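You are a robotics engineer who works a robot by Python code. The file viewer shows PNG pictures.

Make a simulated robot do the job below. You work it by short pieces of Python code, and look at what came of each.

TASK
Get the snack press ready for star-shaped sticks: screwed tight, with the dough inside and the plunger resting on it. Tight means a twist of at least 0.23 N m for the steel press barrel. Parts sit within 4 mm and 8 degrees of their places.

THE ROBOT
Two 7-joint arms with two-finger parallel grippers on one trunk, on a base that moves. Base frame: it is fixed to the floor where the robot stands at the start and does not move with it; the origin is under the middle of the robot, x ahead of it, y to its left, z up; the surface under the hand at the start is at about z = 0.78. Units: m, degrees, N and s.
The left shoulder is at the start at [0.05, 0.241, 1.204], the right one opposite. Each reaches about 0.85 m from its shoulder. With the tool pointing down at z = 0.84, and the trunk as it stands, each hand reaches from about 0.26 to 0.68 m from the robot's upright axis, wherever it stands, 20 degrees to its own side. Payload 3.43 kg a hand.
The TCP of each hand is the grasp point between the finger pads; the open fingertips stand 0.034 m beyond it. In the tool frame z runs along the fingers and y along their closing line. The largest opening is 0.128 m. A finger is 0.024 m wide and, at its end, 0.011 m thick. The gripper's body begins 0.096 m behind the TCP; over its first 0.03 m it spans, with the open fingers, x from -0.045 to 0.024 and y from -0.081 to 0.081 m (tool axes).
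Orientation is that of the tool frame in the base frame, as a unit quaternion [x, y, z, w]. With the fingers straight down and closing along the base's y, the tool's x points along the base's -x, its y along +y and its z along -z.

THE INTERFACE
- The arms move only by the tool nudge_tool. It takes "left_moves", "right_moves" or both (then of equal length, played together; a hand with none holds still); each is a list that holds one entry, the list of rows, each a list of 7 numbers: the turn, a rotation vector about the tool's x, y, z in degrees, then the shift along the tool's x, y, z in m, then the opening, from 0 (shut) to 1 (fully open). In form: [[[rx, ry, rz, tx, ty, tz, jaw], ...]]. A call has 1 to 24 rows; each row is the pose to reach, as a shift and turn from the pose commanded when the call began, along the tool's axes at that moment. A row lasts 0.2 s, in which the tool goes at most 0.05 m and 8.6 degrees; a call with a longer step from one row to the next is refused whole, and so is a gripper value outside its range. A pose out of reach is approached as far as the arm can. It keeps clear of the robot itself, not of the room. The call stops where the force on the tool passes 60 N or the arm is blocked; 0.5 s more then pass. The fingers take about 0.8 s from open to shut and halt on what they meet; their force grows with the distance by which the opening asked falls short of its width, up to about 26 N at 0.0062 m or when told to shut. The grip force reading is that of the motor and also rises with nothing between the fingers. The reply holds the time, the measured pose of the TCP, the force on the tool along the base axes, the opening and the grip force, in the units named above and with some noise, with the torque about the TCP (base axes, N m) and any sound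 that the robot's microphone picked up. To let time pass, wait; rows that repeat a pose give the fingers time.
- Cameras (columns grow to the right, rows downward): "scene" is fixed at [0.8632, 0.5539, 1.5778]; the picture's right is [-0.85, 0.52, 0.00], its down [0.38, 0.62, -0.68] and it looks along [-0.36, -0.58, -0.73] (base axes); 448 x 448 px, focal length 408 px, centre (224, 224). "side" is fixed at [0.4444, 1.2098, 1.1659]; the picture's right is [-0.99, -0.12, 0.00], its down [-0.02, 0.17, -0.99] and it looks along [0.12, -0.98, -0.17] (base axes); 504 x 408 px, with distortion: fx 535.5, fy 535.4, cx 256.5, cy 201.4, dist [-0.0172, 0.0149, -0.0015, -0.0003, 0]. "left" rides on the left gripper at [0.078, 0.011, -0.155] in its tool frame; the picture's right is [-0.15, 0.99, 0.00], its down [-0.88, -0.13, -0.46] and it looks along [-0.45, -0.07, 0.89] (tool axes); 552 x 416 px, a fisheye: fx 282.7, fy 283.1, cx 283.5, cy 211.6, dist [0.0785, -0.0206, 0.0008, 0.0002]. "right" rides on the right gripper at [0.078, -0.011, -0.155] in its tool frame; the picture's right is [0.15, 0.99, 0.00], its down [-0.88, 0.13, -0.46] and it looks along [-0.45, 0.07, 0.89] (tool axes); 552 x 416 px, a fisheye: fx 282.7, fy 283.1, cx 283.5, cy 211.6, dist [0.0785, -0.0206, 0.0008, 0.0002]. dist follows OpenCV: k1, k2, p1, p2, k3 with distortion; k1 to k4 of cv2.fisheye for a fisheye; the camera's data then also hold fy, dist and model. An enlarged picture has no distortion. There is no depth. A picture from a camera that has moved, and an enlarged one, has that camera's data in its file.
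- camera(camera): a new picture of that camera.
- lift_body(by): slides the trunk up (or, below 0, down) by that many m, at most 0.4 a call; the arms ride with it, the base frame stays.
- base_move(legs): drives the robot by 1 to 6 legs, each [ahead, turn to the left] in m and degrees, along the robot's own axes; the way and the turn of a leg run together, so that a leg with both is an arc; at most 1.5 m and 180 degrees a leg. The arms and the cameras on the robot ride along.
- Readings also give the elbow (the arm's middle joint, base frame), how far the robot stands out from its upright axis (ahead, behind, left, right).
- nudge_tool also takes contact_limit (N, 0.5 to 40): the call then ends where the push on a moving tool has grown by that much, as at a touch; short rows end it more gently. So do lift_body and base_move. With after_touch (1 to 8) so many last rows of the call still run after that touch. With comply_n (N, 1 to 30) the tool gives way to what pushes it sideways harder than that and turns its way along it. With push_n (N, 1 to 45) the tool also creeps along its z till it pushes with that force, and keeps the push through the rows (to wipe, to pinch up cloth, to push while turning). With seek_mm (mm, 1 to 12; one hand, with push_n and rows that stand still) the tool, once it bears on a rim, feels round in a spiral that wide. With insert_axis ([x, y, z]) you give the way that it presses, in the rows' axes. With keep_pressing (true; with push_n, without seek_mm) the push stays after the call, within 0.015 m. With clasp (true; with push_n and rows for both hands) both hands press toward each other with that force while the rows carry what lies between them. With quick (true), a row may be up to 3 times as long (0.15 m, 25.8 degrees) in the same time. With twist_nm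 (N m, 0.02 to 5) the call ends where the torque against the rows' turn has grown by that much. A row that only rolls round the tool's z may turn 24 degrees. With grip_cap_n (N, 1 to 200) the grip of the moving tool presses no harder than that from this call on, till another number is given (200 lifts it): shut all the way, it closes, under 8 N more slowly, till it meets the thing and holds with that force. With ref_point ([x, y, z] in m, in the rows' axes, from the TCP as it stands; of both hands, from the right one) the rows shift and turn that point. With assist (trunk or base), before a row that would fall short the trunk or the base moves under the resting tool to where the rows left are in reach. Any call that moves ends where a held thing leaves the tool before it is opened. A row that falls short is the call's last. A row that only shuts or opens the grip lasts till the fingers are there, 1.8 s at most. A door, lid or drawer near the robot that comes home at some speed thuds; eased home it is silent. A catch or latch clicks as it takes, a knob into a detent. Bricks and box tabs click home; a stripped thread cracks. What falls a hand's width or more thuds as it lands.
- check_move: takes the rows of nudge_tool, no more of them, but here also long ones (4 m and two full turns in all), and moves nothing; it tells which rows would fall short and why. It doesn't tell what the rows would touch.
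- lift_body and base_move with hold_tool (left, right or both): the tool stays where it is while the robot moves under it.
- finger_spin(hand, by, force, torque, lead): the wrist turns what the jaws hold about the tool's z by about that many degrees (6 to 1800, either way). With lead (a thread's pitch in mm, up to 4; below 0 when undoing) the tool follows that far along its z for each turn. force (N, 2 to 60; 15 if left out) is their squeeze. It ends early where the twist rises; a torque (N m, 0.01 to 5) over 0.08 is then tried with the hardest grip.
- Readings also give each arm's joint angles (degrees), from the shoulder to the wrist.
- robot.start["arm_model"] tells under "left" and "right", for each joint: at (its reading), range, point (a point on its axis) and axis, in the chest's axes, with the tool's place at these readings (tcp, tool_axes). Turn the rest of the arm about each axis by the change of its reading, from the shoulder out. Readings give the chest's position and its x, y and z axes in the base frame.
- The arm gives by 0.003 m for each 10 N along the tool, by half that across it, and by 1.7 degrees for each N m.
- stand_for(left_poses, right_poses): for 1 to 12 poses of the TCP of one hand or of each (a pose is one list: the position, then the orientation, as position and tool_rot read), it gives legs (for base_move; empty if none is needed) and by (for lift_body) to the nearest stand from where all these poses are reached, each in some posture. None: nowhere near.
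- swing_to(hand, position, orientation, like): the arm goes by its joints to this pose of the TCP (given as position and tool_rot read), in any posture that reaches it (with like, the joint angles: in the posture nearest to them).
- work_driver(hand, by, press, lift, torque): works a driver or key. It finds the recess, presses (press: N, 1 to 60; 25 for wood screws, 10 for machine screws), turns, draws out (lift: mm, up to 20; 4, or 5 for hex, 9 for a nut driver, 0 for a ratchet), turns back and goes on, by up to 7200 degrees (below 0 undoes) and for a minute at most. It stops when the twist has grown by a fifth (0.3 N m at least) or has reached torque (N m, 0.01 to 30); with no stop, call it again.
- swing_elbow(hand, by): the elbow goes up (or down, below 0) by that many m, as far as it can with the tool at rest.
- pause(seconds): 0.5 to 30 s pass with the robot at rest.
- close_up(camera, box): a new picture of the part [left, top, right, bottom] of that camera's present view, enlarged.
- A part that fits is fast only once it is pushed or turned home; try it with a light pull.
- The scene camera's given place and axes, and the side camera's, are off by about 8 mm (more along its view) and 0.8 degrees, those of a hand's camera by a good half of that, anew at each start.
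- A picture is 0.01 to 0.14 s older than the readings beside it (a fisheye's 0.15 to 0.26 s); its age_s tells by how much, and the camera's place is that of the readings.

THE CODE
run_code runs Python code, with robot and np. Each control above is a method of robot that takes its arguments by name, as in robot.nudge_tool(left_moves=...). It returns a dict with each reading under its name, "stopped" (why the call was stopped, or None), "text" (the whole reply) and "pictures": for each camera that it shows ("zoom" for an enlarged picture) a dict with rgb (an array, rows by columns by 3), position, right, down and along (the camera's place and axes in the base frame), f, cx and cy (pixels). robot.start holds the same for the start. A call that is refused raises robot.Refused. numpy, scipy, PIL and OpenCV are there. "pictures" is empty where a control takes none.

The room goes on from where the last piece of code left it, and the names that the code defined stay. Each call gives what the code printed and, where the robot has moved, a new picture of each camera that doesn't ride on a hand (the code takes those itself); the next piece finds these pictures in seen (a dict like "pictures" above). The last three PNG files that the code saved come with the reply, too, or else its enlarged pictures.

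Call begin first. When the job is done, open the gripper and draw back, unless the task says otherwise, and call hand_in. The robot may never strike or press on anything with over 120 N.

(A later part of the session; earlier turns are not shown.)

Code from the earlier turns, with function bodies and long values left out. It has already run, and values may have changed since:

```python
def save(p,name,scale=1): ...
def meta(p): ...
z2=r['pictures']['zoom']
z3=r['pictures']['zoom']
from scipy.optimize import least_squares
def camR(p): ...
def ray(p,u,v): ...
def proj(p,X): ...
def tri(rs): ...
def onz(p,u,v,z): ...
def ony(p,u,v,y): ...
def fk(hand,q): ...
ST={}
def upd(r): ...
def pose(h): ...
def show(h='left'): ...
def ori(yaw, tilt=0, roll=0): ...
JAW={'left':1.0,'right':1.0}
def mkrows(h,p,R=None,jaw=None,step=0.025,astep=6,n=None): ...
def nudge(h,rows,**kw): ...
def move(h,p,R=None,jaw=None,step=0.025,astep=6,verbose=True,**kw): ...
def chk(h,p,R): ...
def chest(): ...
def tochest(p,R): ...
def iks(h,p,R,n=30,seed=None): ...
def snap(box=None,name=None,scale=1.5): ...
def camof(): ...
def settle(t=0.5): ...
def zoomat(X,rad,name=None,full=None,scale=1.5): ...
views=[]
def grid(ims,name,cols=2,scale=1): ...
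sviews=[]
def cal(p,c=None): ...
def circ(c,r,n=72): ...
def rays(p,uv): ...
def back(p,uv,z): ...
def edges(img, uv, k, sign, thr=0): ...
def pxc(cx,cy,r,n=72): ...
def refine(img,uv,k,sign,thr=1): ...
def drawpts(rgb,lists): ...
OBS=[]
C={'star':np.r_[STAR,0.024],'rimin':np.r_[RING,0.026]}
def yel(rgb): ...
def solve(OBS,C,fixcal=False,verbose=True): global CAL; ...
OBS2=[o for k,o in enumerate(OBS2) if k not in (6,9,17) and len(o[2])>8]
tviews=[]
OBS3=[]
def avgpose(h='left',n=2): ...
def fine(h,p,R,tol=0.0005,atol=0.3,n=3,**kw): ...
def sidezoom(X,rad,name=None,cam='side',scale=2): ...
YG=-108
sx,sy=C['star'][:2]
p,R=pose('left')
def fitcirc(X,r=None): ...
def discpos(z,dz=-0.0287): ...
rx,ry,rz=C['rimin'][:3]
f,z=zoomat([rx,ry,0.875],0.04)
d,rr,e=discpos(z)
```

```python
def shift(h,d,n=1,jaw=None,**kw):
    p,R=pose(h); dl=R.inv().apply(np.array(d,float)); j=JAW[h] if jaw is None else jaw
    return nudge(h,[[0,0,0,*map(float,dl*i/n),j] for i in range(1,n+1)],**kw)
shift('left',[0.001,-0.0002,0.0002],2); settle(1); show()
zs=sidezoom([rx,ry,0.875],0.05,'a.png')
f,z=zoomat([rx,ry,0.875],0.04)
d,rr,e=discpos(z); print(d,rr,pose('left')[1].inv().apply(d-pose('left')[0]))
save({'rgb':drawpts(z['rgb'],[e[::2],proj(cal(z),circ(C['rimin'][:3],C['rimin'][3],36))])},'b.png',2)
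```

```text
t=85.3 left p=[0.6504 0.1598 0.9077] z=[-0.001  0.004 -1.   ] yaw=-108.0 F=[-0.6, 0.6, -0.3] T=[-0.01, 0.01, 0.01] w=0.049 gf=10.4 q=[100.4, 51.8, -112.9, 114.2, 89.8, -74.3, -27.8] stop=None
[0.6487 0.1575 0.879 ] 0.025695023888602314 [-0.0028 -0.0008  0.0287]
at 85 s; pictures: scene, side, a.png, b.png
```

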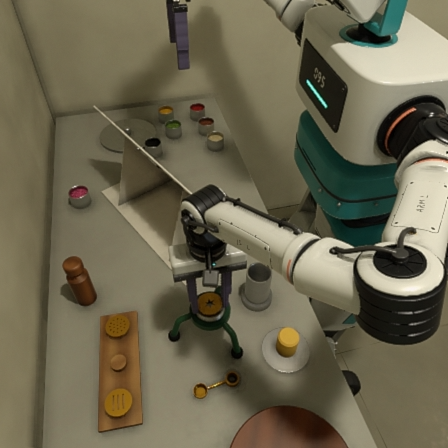

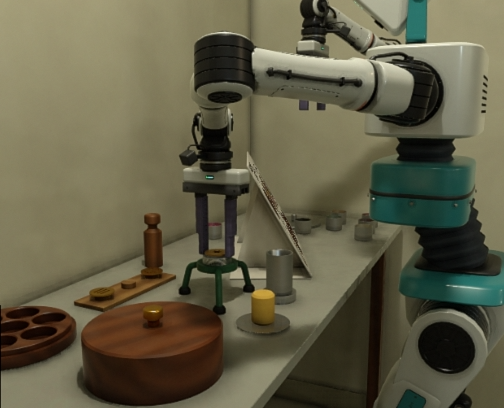

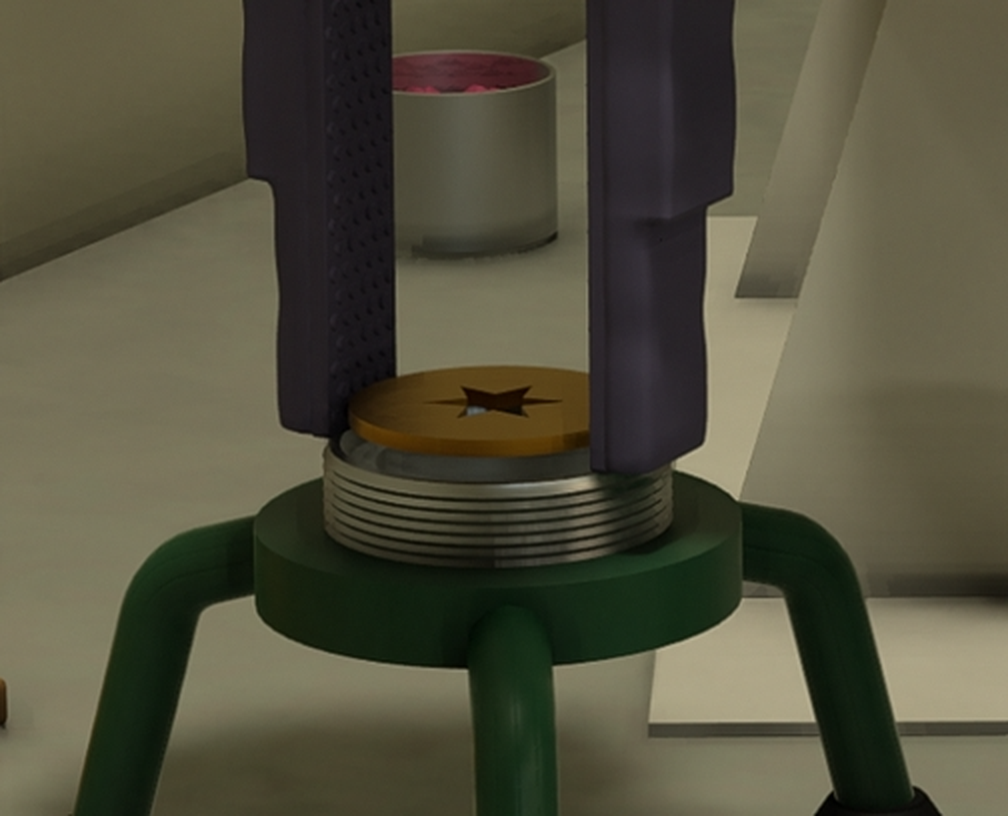

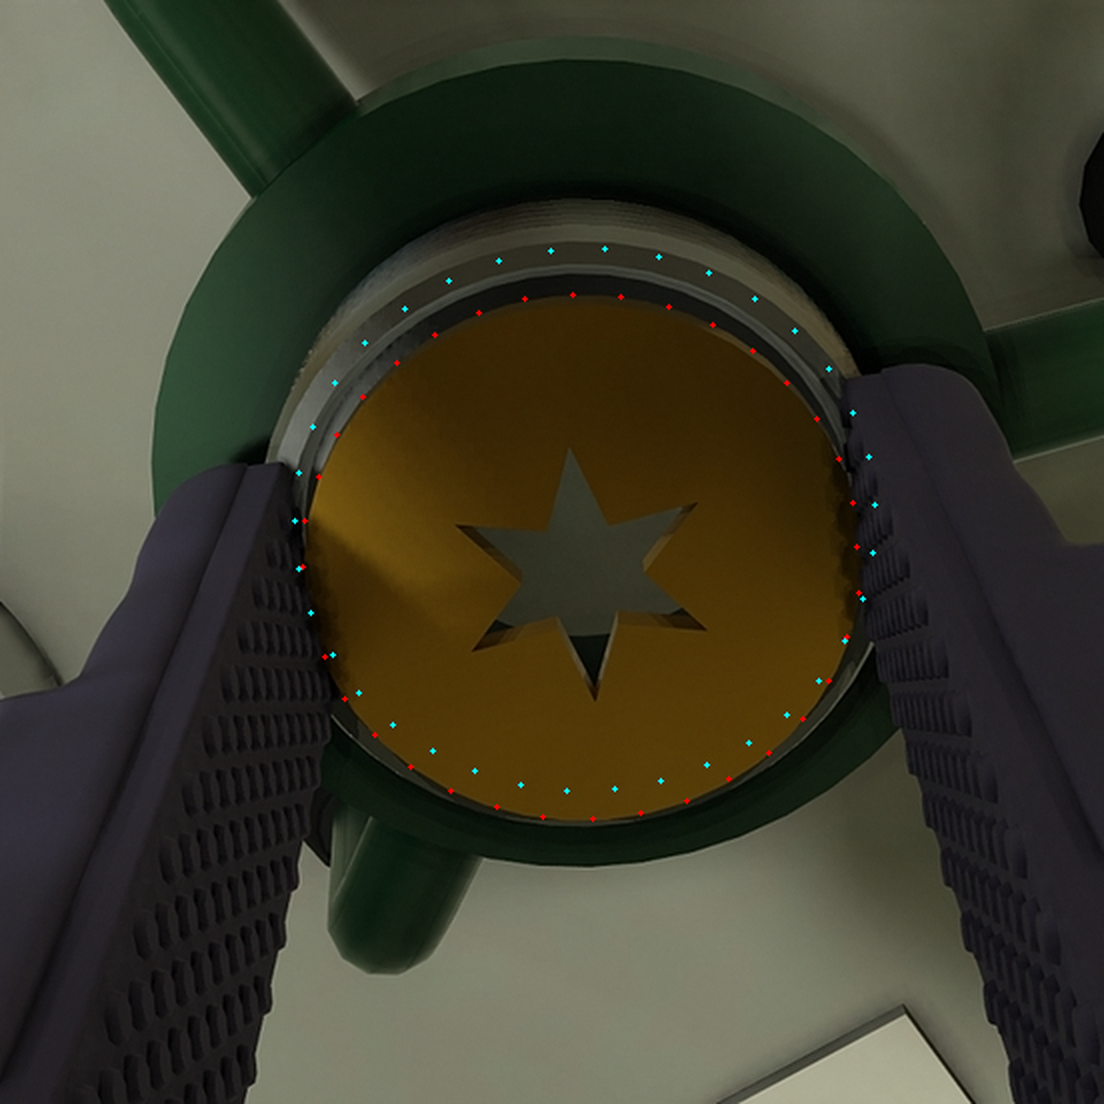

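```python
for ff,zz in views+sviews+tviews+[(f,z)]:
    p,R=zz['tcp']; print((R.inv().apply(np.array(ff['position'])-p)*1000).round(1),(R.inv().apply(np.array(zz['position'])-p)*1000).round(1),R.inv().apply(zz['along']).round(4))
for i in range(3):
    settle(0.5); p,R=pose('left'); ff=camof(); print(p,R.apply([0,0,1]),ff['position'],(R.inv().apply(np.array(ff['position'])-p)*1000).round(1),ST['chest position'])
```

```text
[  79.    11.5 -155.3] [  79.    11.5 -155.3] [-0.4495 -0.0679  0.8907]
[  78.3   10.4 -155.2] [  78.3   10.4 -155.2] [-0.4526 -0.067   0.8891]
[  78.7   12.1 -156. ] [  78.7   12.1 -156. ] [-0.45   -0.0664  0.8906]
[  77.3   12.9 -156. ] [  77.3   12.9 -156. ] [-0.4522 -0.0671  0.8894]
[  77.7   12.5 -154.8] [  77.7   12.5 -154.8] [-0.4486 -0.0659  0.8913]
[  78.2   11.8 -156. ] [  78.2   11.8 -156. ] [-0.4514 -0.0643  0.89  ]
[  78.6   11.7 -155.2] [  78.6   11.7 -155.2] [-0.4522 -0.0652  0.8895]
[  78.2   12.  -156.9] [  78.2   12.  -156.9] [-0.4521 -0.0651  0.8895]
[  77.4   12.  -155.6] [  77.4   12.  -155.6] [-0.4508 -0.0683  0.89  ]
[  76.6   11.3 -156.3] [  76.6   11.3 -156.3] [-0.4487 -0.0661  0.8912]
[  77.2   11.3 -153.9] [  77.2   11.3 -153.9] [-0.4505 -0.067   0.8902]
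[  76.3   10.7 -156. ] [  76.3   10.7 -156. ] [-0.4503 -0.0657  0.8905]
[0.6504 0.1598 0.9077] [-0.0012  0.0016 -1.    ] [0.6842 0.2284 1.064 ] [  75.9   10.7 -156.2] [0.1857, 0.0742, 1.1971]
[0.6504 0.1598 0.9077] [-0.0012  0.0016 -1.    ] [0.6842 0.2284 1.064 ] [  75.9   10.7 -156.2] [0.1857, 0.0742, 1.1971]
[0.6504 0.1598 0.9077] [-0.0012  0.0016 -1.    ] [0.6842 0.2284 1.064 ] [  75.9   10.7 -156.2] [0.1857, 0.0742, 1.1971]
at 87 s; pictures: scene, side
```

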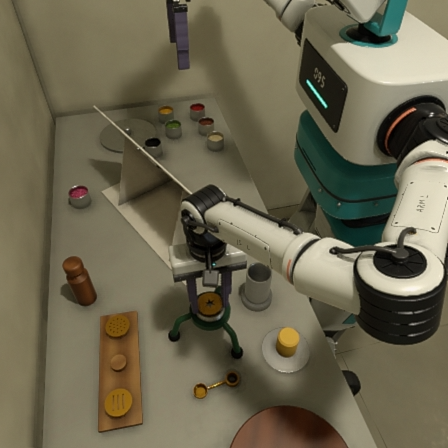

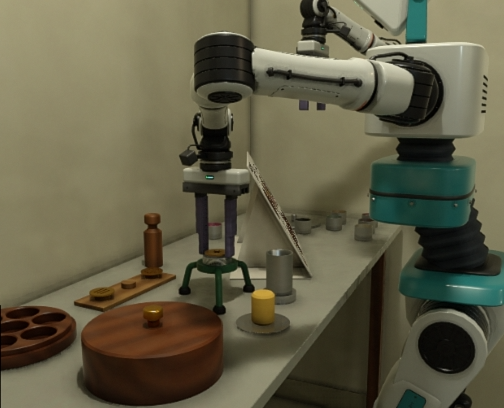

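```python
def grn(rgb):
    a=np.asarray(rgb).astype(float)+3; return (a[:,:,1]/(a[:,:,0]+a[:,:,1]+a[:,:,2]))*600
OBS4=[]; ims=[]
for (ff,zz),(cx,cy,r) in zip(views,[(275,243,176),(275,256,175),(279,264,173),(296,246,178)]):
    e=refine(grn(zz['rgb']),pxc(cx,cy,r),12,-1,1)
    X=back(cal(zz),e,0.858); d=np.array([rx,ry])-np.array(zz['position'])[:2]; d/=np.linalg.norm(d)
    e=e[(X[:,:2]-[rx,ry])@d>-0.022]
    OBS4.append(('green',zz,e)); ims.append(drawpts(zz['rgb'],[e]))
C['green']=np.r_[rx,ry,0.858,0.042]
solve(OBS+OBS2+OBS3+OBS4,C)
grid(ims,'a.png')
def greenpos(z):
    g=C['green']; uv=proj(cal(z),circ(g[:3],g[3],120))-.5
    e=edges(grn(z['rgb']),uv,12,-1,4); X=back(cal(z),e,g[2]); d=g[:2]-np.array(z['position'])[:2]; d/=np.linalg.norm(d)
    m=(X[:,:2]-g[:2])@d>-0.015
    e1=e[m]
    e2=edges(np.asarray(z['rgb']).astype(float).mean(2),uv,9,1,2); X2=back(cal(z),e2,g[2]); e2=e2[(X2[:,:2]-g[:2])@d<-0.036]
    e=np.r_[e1,e2]; return fitcirc(back(cal(z),e,g[2])),e
f,z=zoomat([rx,ry,0.87],0.045)
gc,e2=greenpos(z); d,rr,e=discpos(z,-0.0275)
print('green',gc,'disc',d,rr,'diff mm',(d[:2]-gc[:2])*1000)
save({'rgb':drawpts(z['rgb'],[e,e2])},'b.png',2)
```

```text
cal [-1.8413  1.0233 12.8594] [ 0.3866 -0.4216  0.2475] sd [0.2986 0.5301 0.7346]
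green [0.6495 0.1578 0.8574 0.0429] sd mm [0.22 0.24 1.24 0.22]
holes [0.8211 0.0621 0.8051 0.025 ] sd mm [0.28 0.33 0.76 0.14]
rimin [0.6494 0.1579 0.8716 0.0275] sd mm [0.22 0.23 1.22 0.14]
slots [0.8784 0.2121 0.8044 0.0251] sd mm [0.41 0.31 0.85 0.14]
star [0.8498 0.137  0.8046 0.0252] sd mm [0.21 0.2  0.65 0.07]
rms [0.29, 0.21, 0.16, 0.32, 0.72, 0.6, 0.83, 0.33, 0.21, 0.21, 0.36, 0.34, 0.47, 0.35, 0.35, 0.55, 0.37, 0.44, 0.28, 0.26, 0.35, 0.2, 0.31, 0.18, 0.24, 0.35, 0.35, 0.51, 0.21, 0.42, 0.66, 0.59, 0.66, 0.69] view shift mm 0.8547372483269071
green [0.6482 0.1569 0.0431] disc [0.649  0.1579 0.8802] 0.02549300648920842 diff mm [0.7433 1.0104]
at 87 s; pictures: a.png, b.png
```

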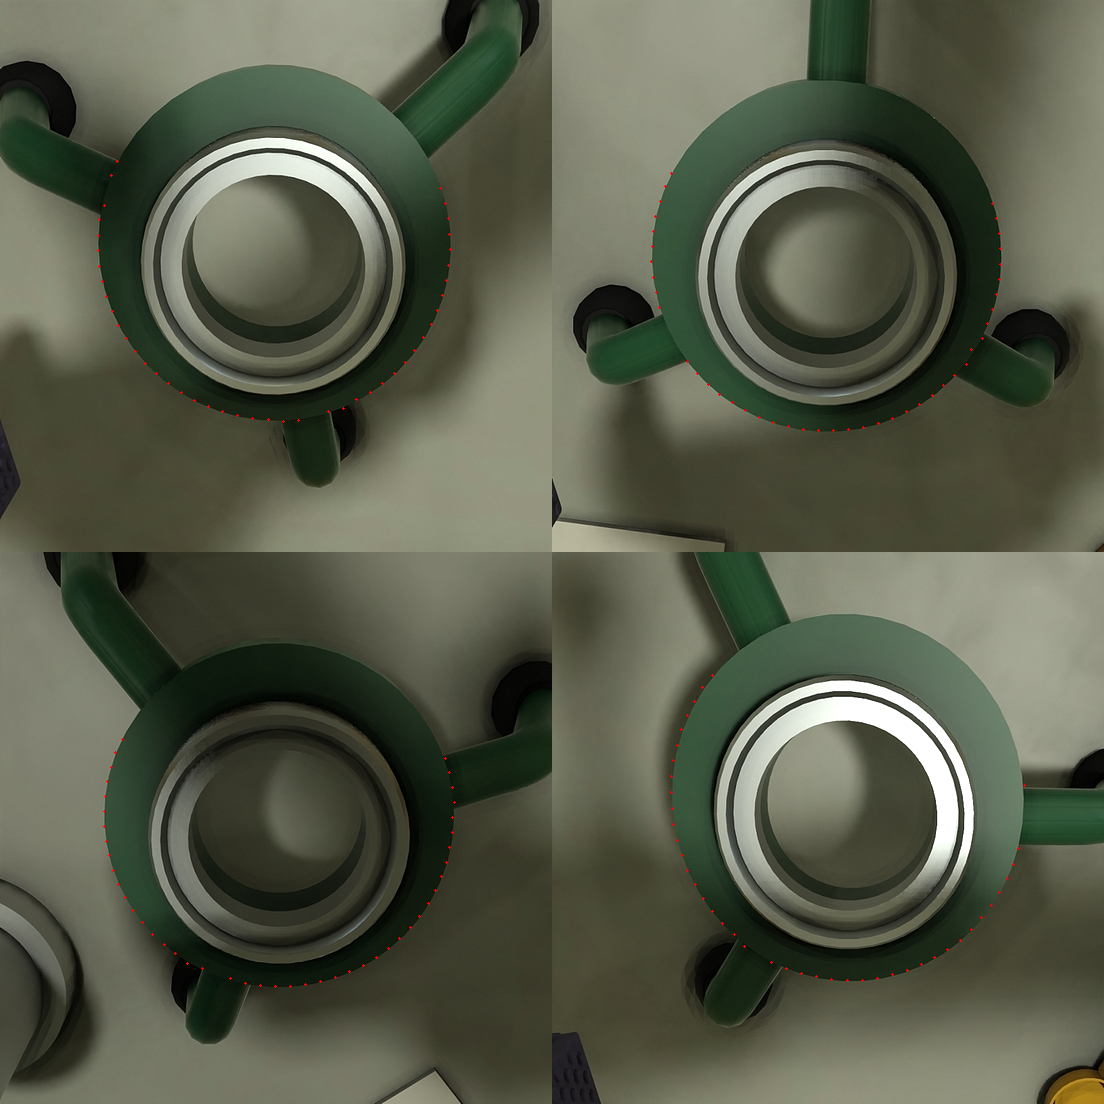

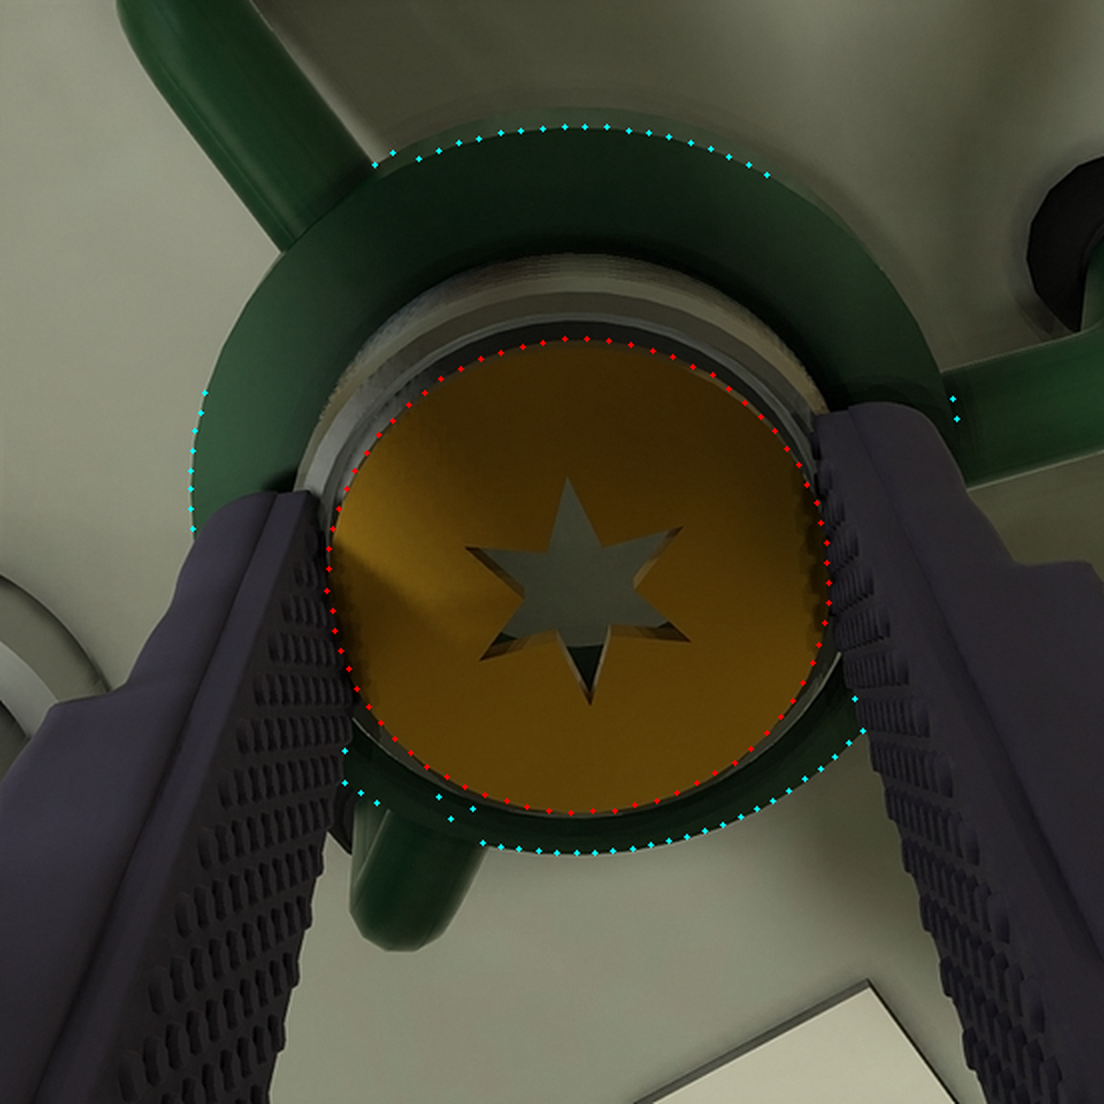

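```python
shift('left',[-0.0004,-0.0005,-0.0002],2); settle(1); show()
f,z=zoomat([rx,ry,0.87],0.045)
gc,e2=greenpos(z); d,rr,e=discpos(z,-0.0282)
print('green',gc,'disc',d,rr,'diff mm',(d[:2]-gc[:2])*1000)
zs=sidezoom([rx,ry,0.875],0.05,'a.png')
```

```text
t=88.3 left p=[0.6498 0.1581 0.9082] z=[-0.001  0.002 -1.   ] yaw=-108.0 F=[1.1, -0.2, -0.2] T=[0.02, -0.02, -0.02] w=0.049 gf=9.4 q=[100.4, 51.7, -112.8, 114.3, 89.8, -74.3, -27.6] stop=None
green [0.6483 0.157  0.0432] disc [0.6483 0.1571 0.88  ] 0.025571246572024132 diff mm [0.0433 0.0934]
at 88 s; pictures: scene, side, a.png
```

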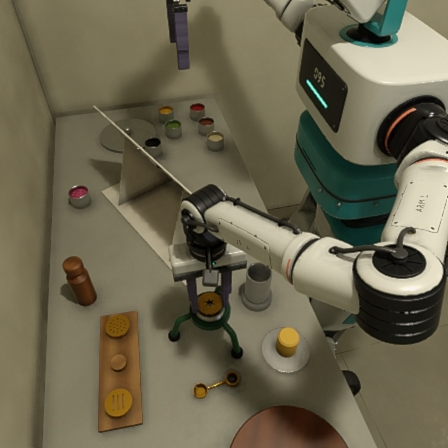

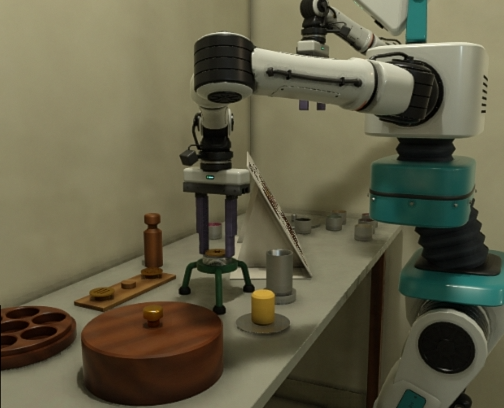

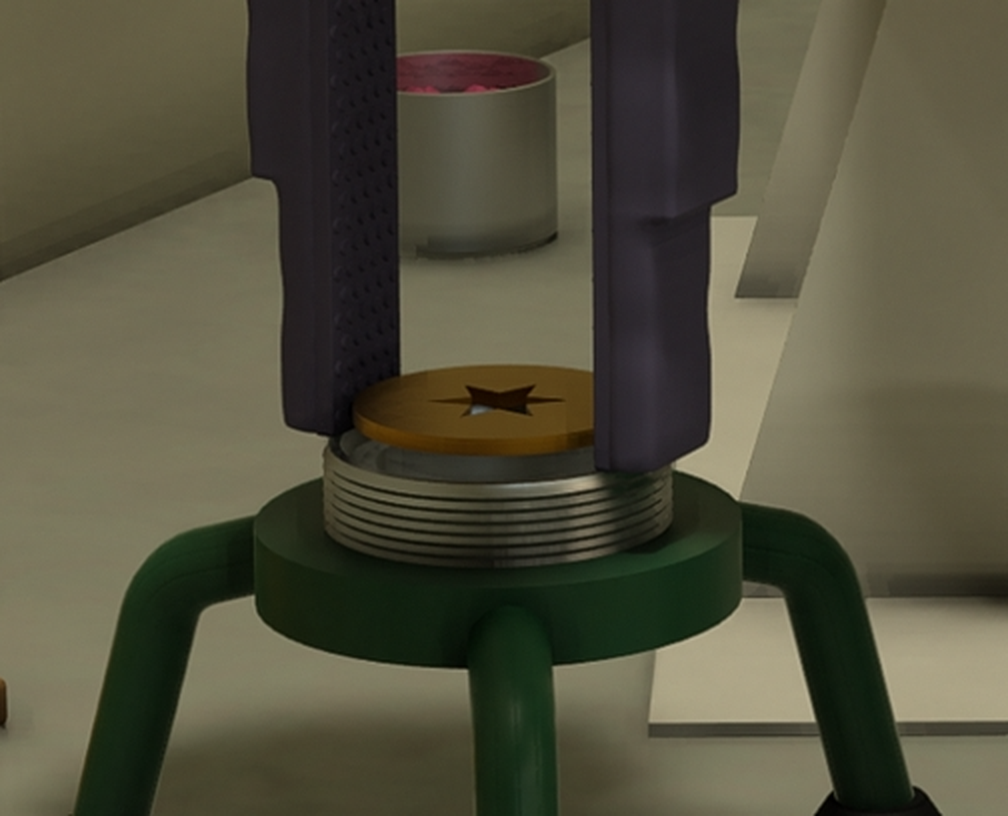

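```python
r=nudge('left',[[0,0,0,0,0,0,0.053/0.128]]); print([l for l in r['text'].split('\n') if 'sound' in l or 'heard' in l]); settle(0.5); show()
shift('left',[0,0,0.03],5); 
nudge('left',[[0,0,0,0,0,0,0.8]]); settle(0.5); show()
zs=sidezoom([rx,ry,0.875],0.04,'a.png')
f,z=zoomat([rx,ry,0.87],0.045,'b.png',scale=2)
```

```text
[]
t=90.3 left p=[0.6498 0.1581 0.9083] z=[-0.001  0.002 -1.   ] yaw=-108.0 F=[0.0, -0.6, 0.2] T=[0.04, 0.02, 0.01] w=0.0528 gf=0.1 q=[100.4, 51.7, -112.8, 114.3, 89.8, -74.3, -27.6] stop=None
t=93.2 left p=[0.6496 0.1589 0.9387] z=[-0.001  0.002 -1.   ] yaw=-108.0 F=[-0.5, -0.3, -0.2] T=[0.03, 0.04, 0.02] w=0.1022 gf=0.1 q=[103.3, 52.6, -110.4, 115.3, 93.1, -78.0, -28.1] stop=None
at 93 s; pictures: scene, side, a.png, b.png
```

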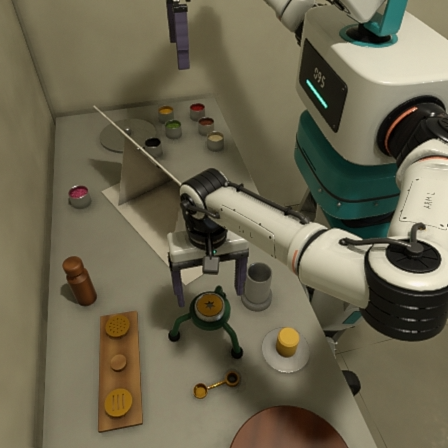

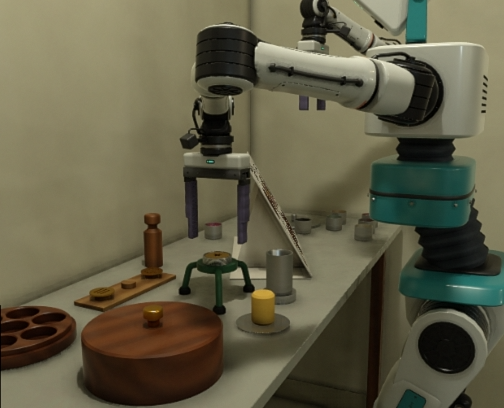

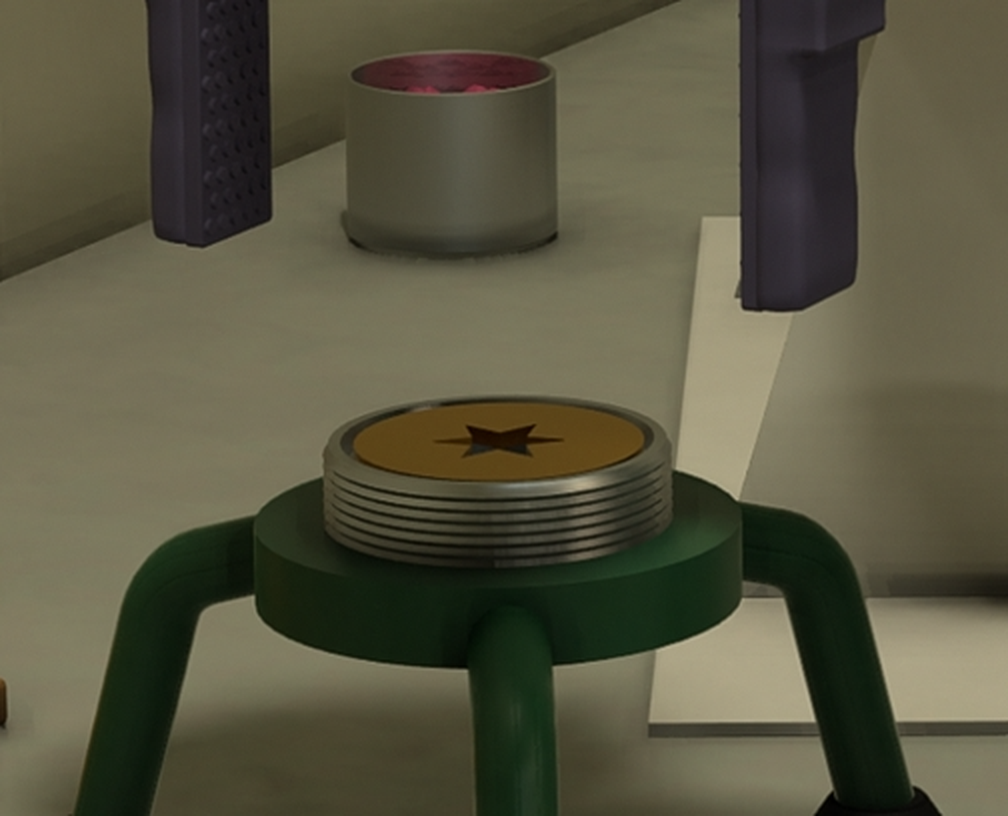

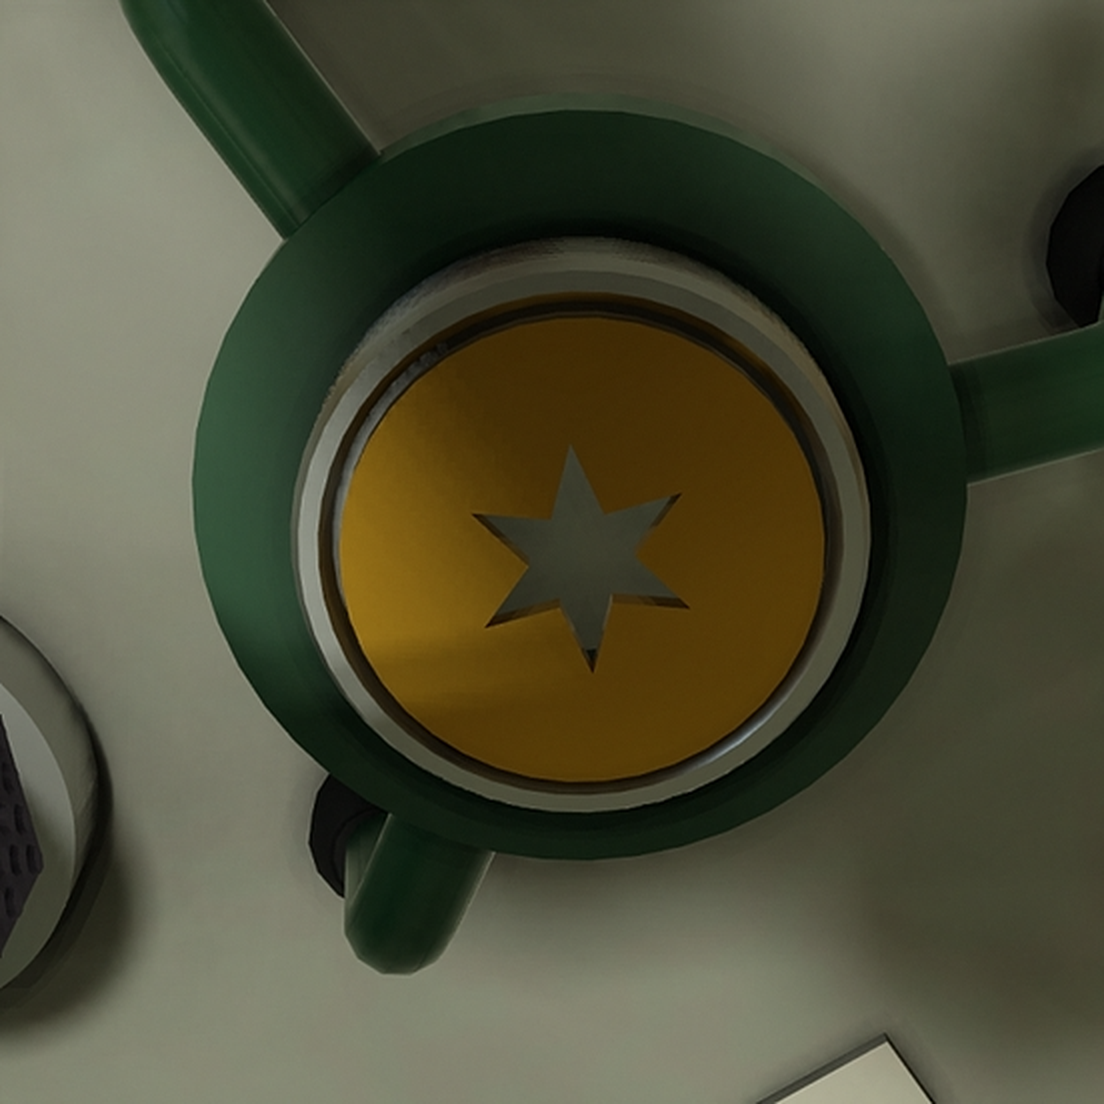

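```python
BAR=np.array([0.5215,0.147,0.879])
move('left',[rx,ry,0.97],ori(YG),jaw=1.0)
bviews=[]
for p,y in [([0.53,0.14,0.96],-108),([0.54,0.14,0.96],-55),([0.535,0.17,0.96],-160)]:
    chk('left',p,ori(y))
    move('left',p,ori(y),step=0.02); settle()
    bviews.append(zoomat(BAR-[0,0,0.02],0.05))
grid([v[1]['rgb'] for v in bviews]+[bviews[2][0]['rgb']],'a.png')
zs=sidezoom(BAR-[0,0,0.045],0.06,'b.png')
```

```text
t=94.2 left p=[0.6482 0.1575 0.9704] z=[-0.001  0.002 -1.   ] yaw=-108.0 F=[0.6, -0.2, 0.5] T=[0.0, -0.01, 0.02] w=0.1277 gf=0.1 q=[106.2, 52.9, -107.8, 115.4, 96.6, -81.8, -28.5] stop=None
every row is in reach
t=95.8 left p=[0.5314 0.1401 0.9581] z=[ 0.008 -0.001 -1.   ] yaw=-107.8 F=[0.2, 0.7, 0.7] T=[0.0, -0.03, 0.01] w=0.1277 gf=0.2 q=[106.7, 49.9, -108.7, 137.0, 92.7, -78.3, -3.8] stop=None
every row is in reach
t=98.5 left p=[0.5403 0.1391 0.9619] z=[ 0.     0.004 -1.   ] yaw=-55.2 F=[0.1, 0.5, 0.2] T=[-0.01, 0.01, -0.04] w=0.1277 gf=0.0 q=[107.3, 49.7, -108.6, 134.8, 94.4, -78.7, 46.6] stop=None
every row is in reach
t=102.9 left p=[0.5343 0.1696 0.9593] z=[-0.002  0.002 -1.   ] yaw=-160.0 F=[-0.2, 0.6, -0.5] T=[0.02, -0.03, -0.01] w=0.1277 gf=0.0 q=[108.1, 57.1, -110.1, 139.0, 93.0, -79.6, -61.1] stop=None
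at 103 s; pictures: scene, side, a.png, b.png
```

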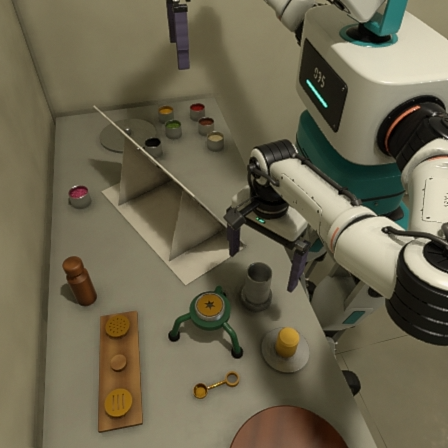

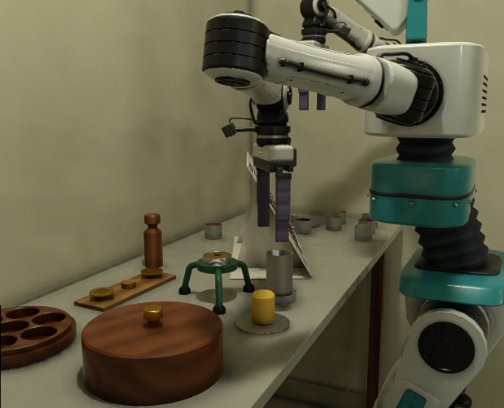

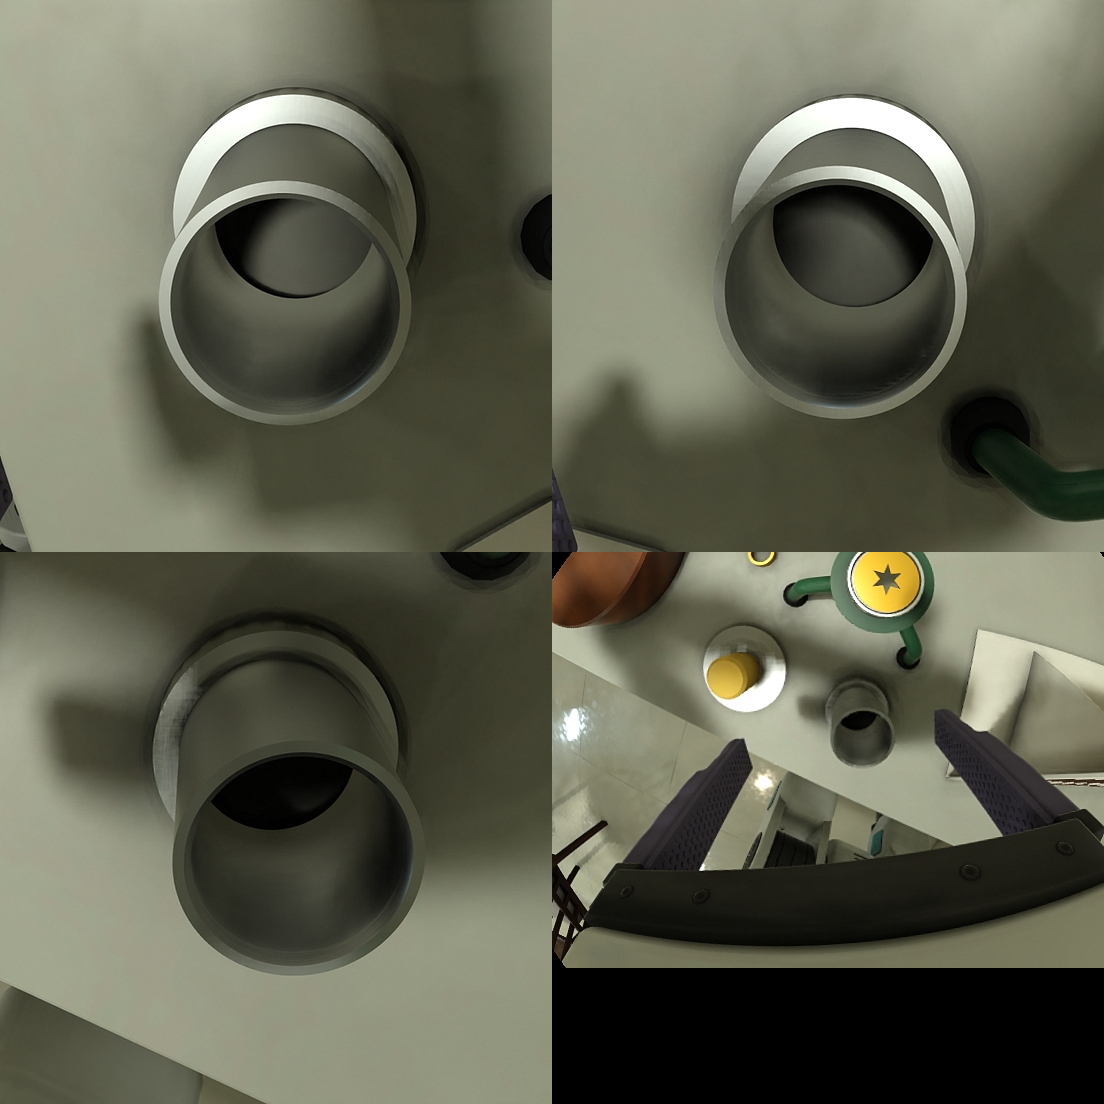

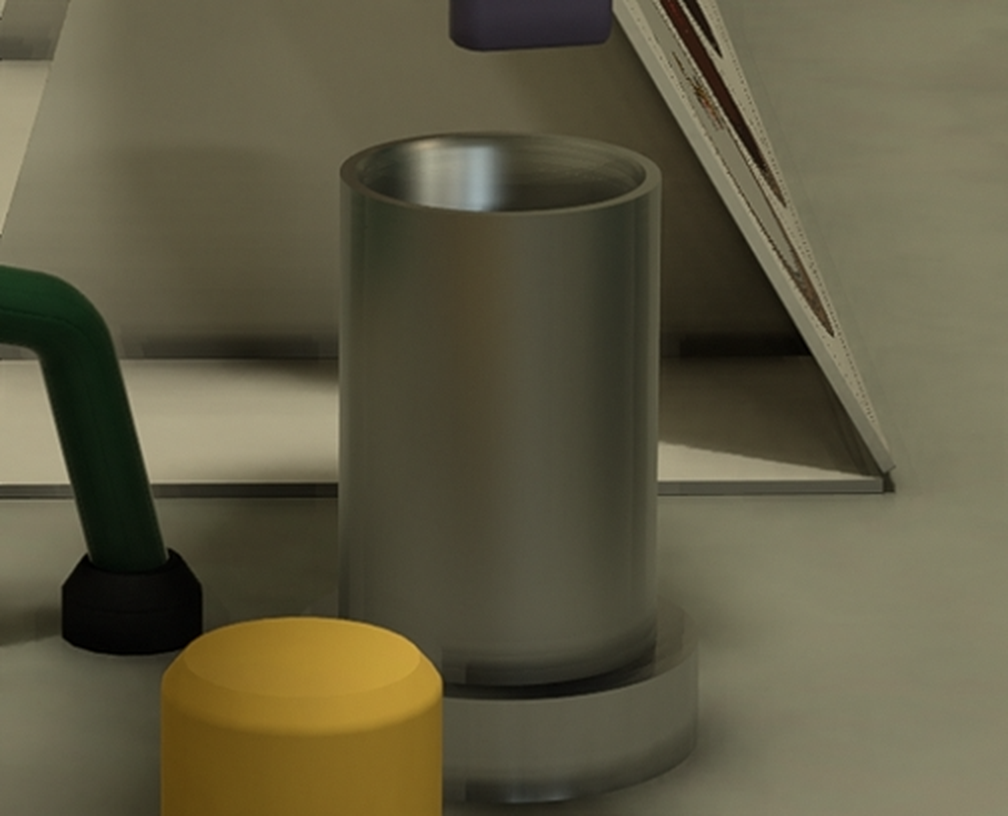

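```python
OBS5=[];ims=[]
def gray(p): return np.asarray(p['rgb']).astype(float).mean(2)
def ell(cx,cy,a,b,n=72):
    t=np.linspace(0,2*np.pi,n,endpoint=False); return np.c_[cx+a*np.cos(t),cy+b*np.sin(t)]
for (ff,zz),eo,ei in zip(bviews,[(285,303,126,122),(288,292,127,126),(299,306,126,117)],[(285,305,114,108),(288,295,114,111),(299,307,114,104)]):
    g=np.log(gray(zz)+10)*60
    e1=refine(g,ell(*eo),4,0,0.5); e2=refine(g,ell(*ei),4,0,0.5)
    OBS5+= [('bout',zz,e1),('bin',zz,e2)]; ims.append(drawpts(zz['rgb'],[e1,e2]))
C['bout']=np.r_[BAR,0.027];C['bin']=np.r_[BAR,0.0245]
solve(OBS5,C,fixcal=True); grid(ims,'a.png')
# calibrate the side camera on the known circles
sidepts=[(C['star'][:3],z3,(492/2,568/2)),(C['holes'][:3],z3,(658/2,498/2)),(C['slots'][:3],z3,(306/2,645/2)),(C['rimin'][:3]+[0,0,0.001],z2,(342/2,178/2)),(C['bout'][:3],z2,(784/2,159/2))]
def fs(c): return np.r_[np.concatenate([proj(cal(p,c),X)[0]-uv for X,p,uv in sidepts]),c[:3]/0.008,c[3:]/0.014]
s=least_squares(fs,np.zeros(6),x_scale=0.001); CS=s.x; print(CS,s.fun.round(1))
for n,uv in [('top front',(501,214)),('collar top front',(500,698)),('collar bottom front',(500,803))]:
    print(n,[ony(cal(zs,CS),uv[0]/2,uv[1]/2,C['bout'][1]+rr) for rr in (0.027,0.034)])
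print('collar right',ony(cal(zs,CS),697/2,700/2,C['bout'][1]),'tube',ony(cal(zs,CS),659/2,400/2,C['bout'][1]),ony(cal(zs,CS),340/2,400/2,C['bout'][1]))
```

```text
cal [-1.8413  1.0233 12.8594] [ 0.3866 -0.4216  0.2475] sd [4. 4. 8.]
bin [0.5213 0.1475 0.8824 0.0247] sd mm [0.29 0.35 1.21 0.13]
bout [0.5211 0.1471 0.8806 0.0277] sd mm [0.29 0.35 1.22 0.15]
rms [0.45, 0.83, 0.46, 2.19, 0.25, 1.09] view shift mm 0.5701202941363396
[-0.0014 -0.     -0.0033  0.0041  0.0021 -0.0018] [ 0.2 -0.4  0.2 -0.  -0.4  0.   0.1  1.  -0.1 -0.6 -0.2 -0.  -0.4  0.3
  0.1 -0.1]
top front [array([0.519 , 0.1741, 0.8804]), array([0.5185, 0.1811, 0.8823])]
collar top front [array([0.5184, 0.1741, 0.7957]), array([0.5179, 0.1811, 0.7982])]
collar bottom front [array([0.5182, 0.1741, 0.777 ]), array([0.5177, 0.1811, 0.7797])]
collar right [0.4861 0.1471 0.7872] tube [0.4934 0.1471 0.8408] [0.5485 0.1471 0.8388]
at 103 s; pictures: a.png
```

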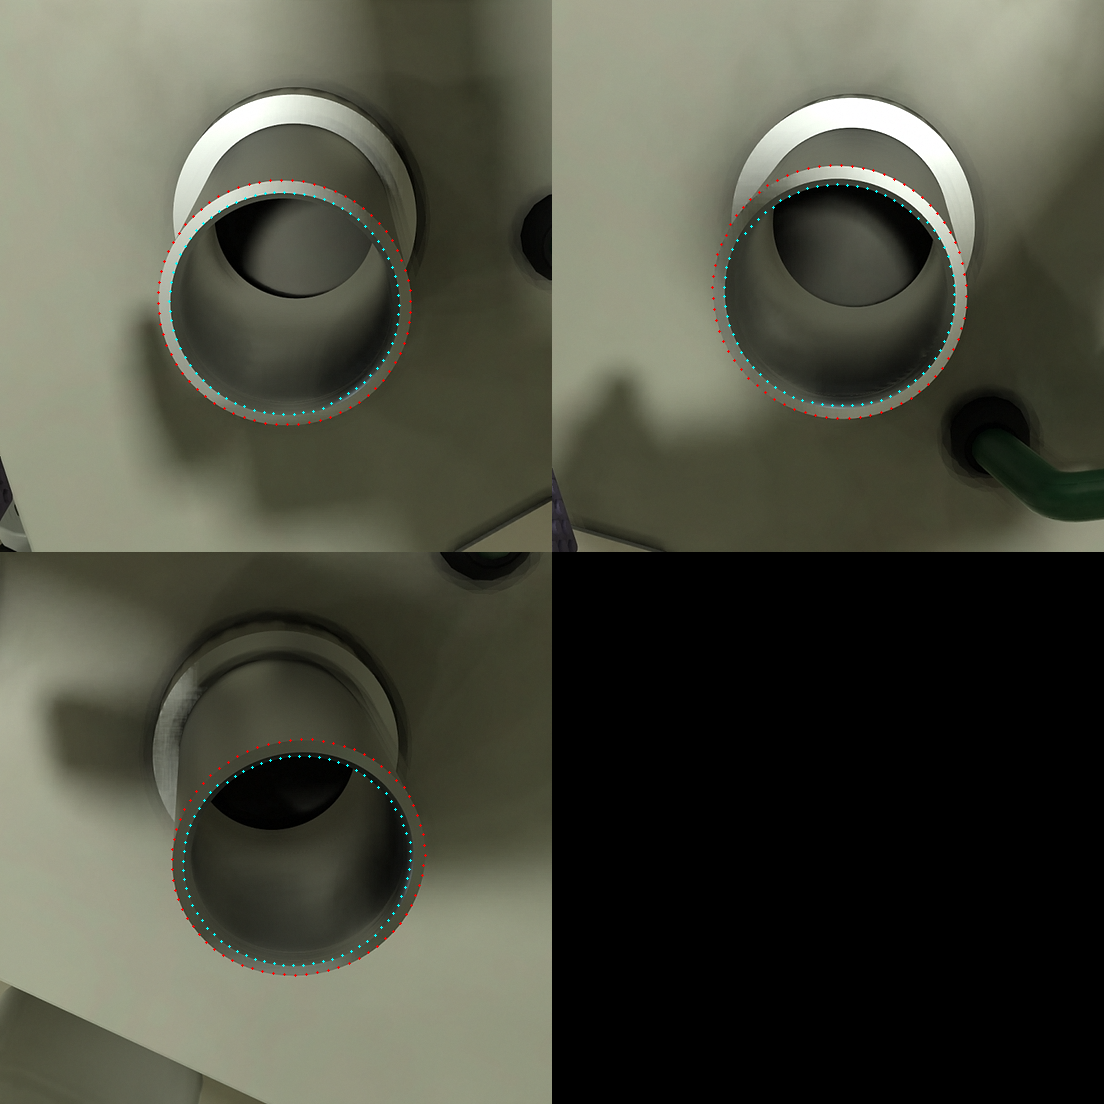

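```python
bx,by=C['bout'][:2]
YB=-100
move('left',[bx,by,0.94],ori(YB),jaw=0.6)
move('left',[bx,by,0.862],ori(YB),step=0.006,contact_limit=5)
settle(); show()
zs=sidezoom([bx,by,0.835],0.06,'a.png')
f,z=zoomat([bx,by,0.86],0.05)
def barpos(z,ztop):
    p,R=z['tcp']; uv=proj(cal(z),circ([p[0],p[1],ztop],0.0276))-.5
    e=refine(np.log(gray(z)+10)*60,uv,7,0,0.5); return fitcirc(back(cal(z),e,ztop)),e
cc,e=barpos(z,0.8805); print(cc,pose('left')[0])
save({'rgb':drawpts(z['rgb'],[e])},'b.png',2)
```

```text
t=105.9 left p=[0.5219 0.1478 0.9407] z=[ 0.002 -0.009 -1.   ] yaw=-99.8 F=[-0.3, -0.1, 0.1] T=[0.0, 0.03, -0.02] w=0.0843 gf=0.1 q=[105.1, 51.3, -110.2, 139.4, 89.6, -77.0, 5.6] stop=None
t=109.5 left p=[0.5211 0.1473 0.8609] z=[-0.004  0.005 -1.   ] yaw=-100.1 F=[0.2, 0.2, -0.4] T=[-0.03, 0.02, -0.03] w=0.0769 gf=0.1 q=[93.0, 47.8, -117.8, 134.9, 73.1, -70.8, 8.3] stop=None
t=110.0 left p=[0.5212 0.1472 0.8612] z=[-0.004  0.002 -1.   ] yaw=-100.1 F=[-0.1, -0.4, -0.3] T=[-0.02, -0.02, -0.02] w=0.0769 gf=0.0 q=[93.1, 47.8, -117.8, 134.9, 73.1, -70.8, 8.4] stop=None
[0.5212 0.1477 0.027 ] [0.5212 0.1472 0.8612]
at 110 s; pictures: scene, side, a.png, b.png
```

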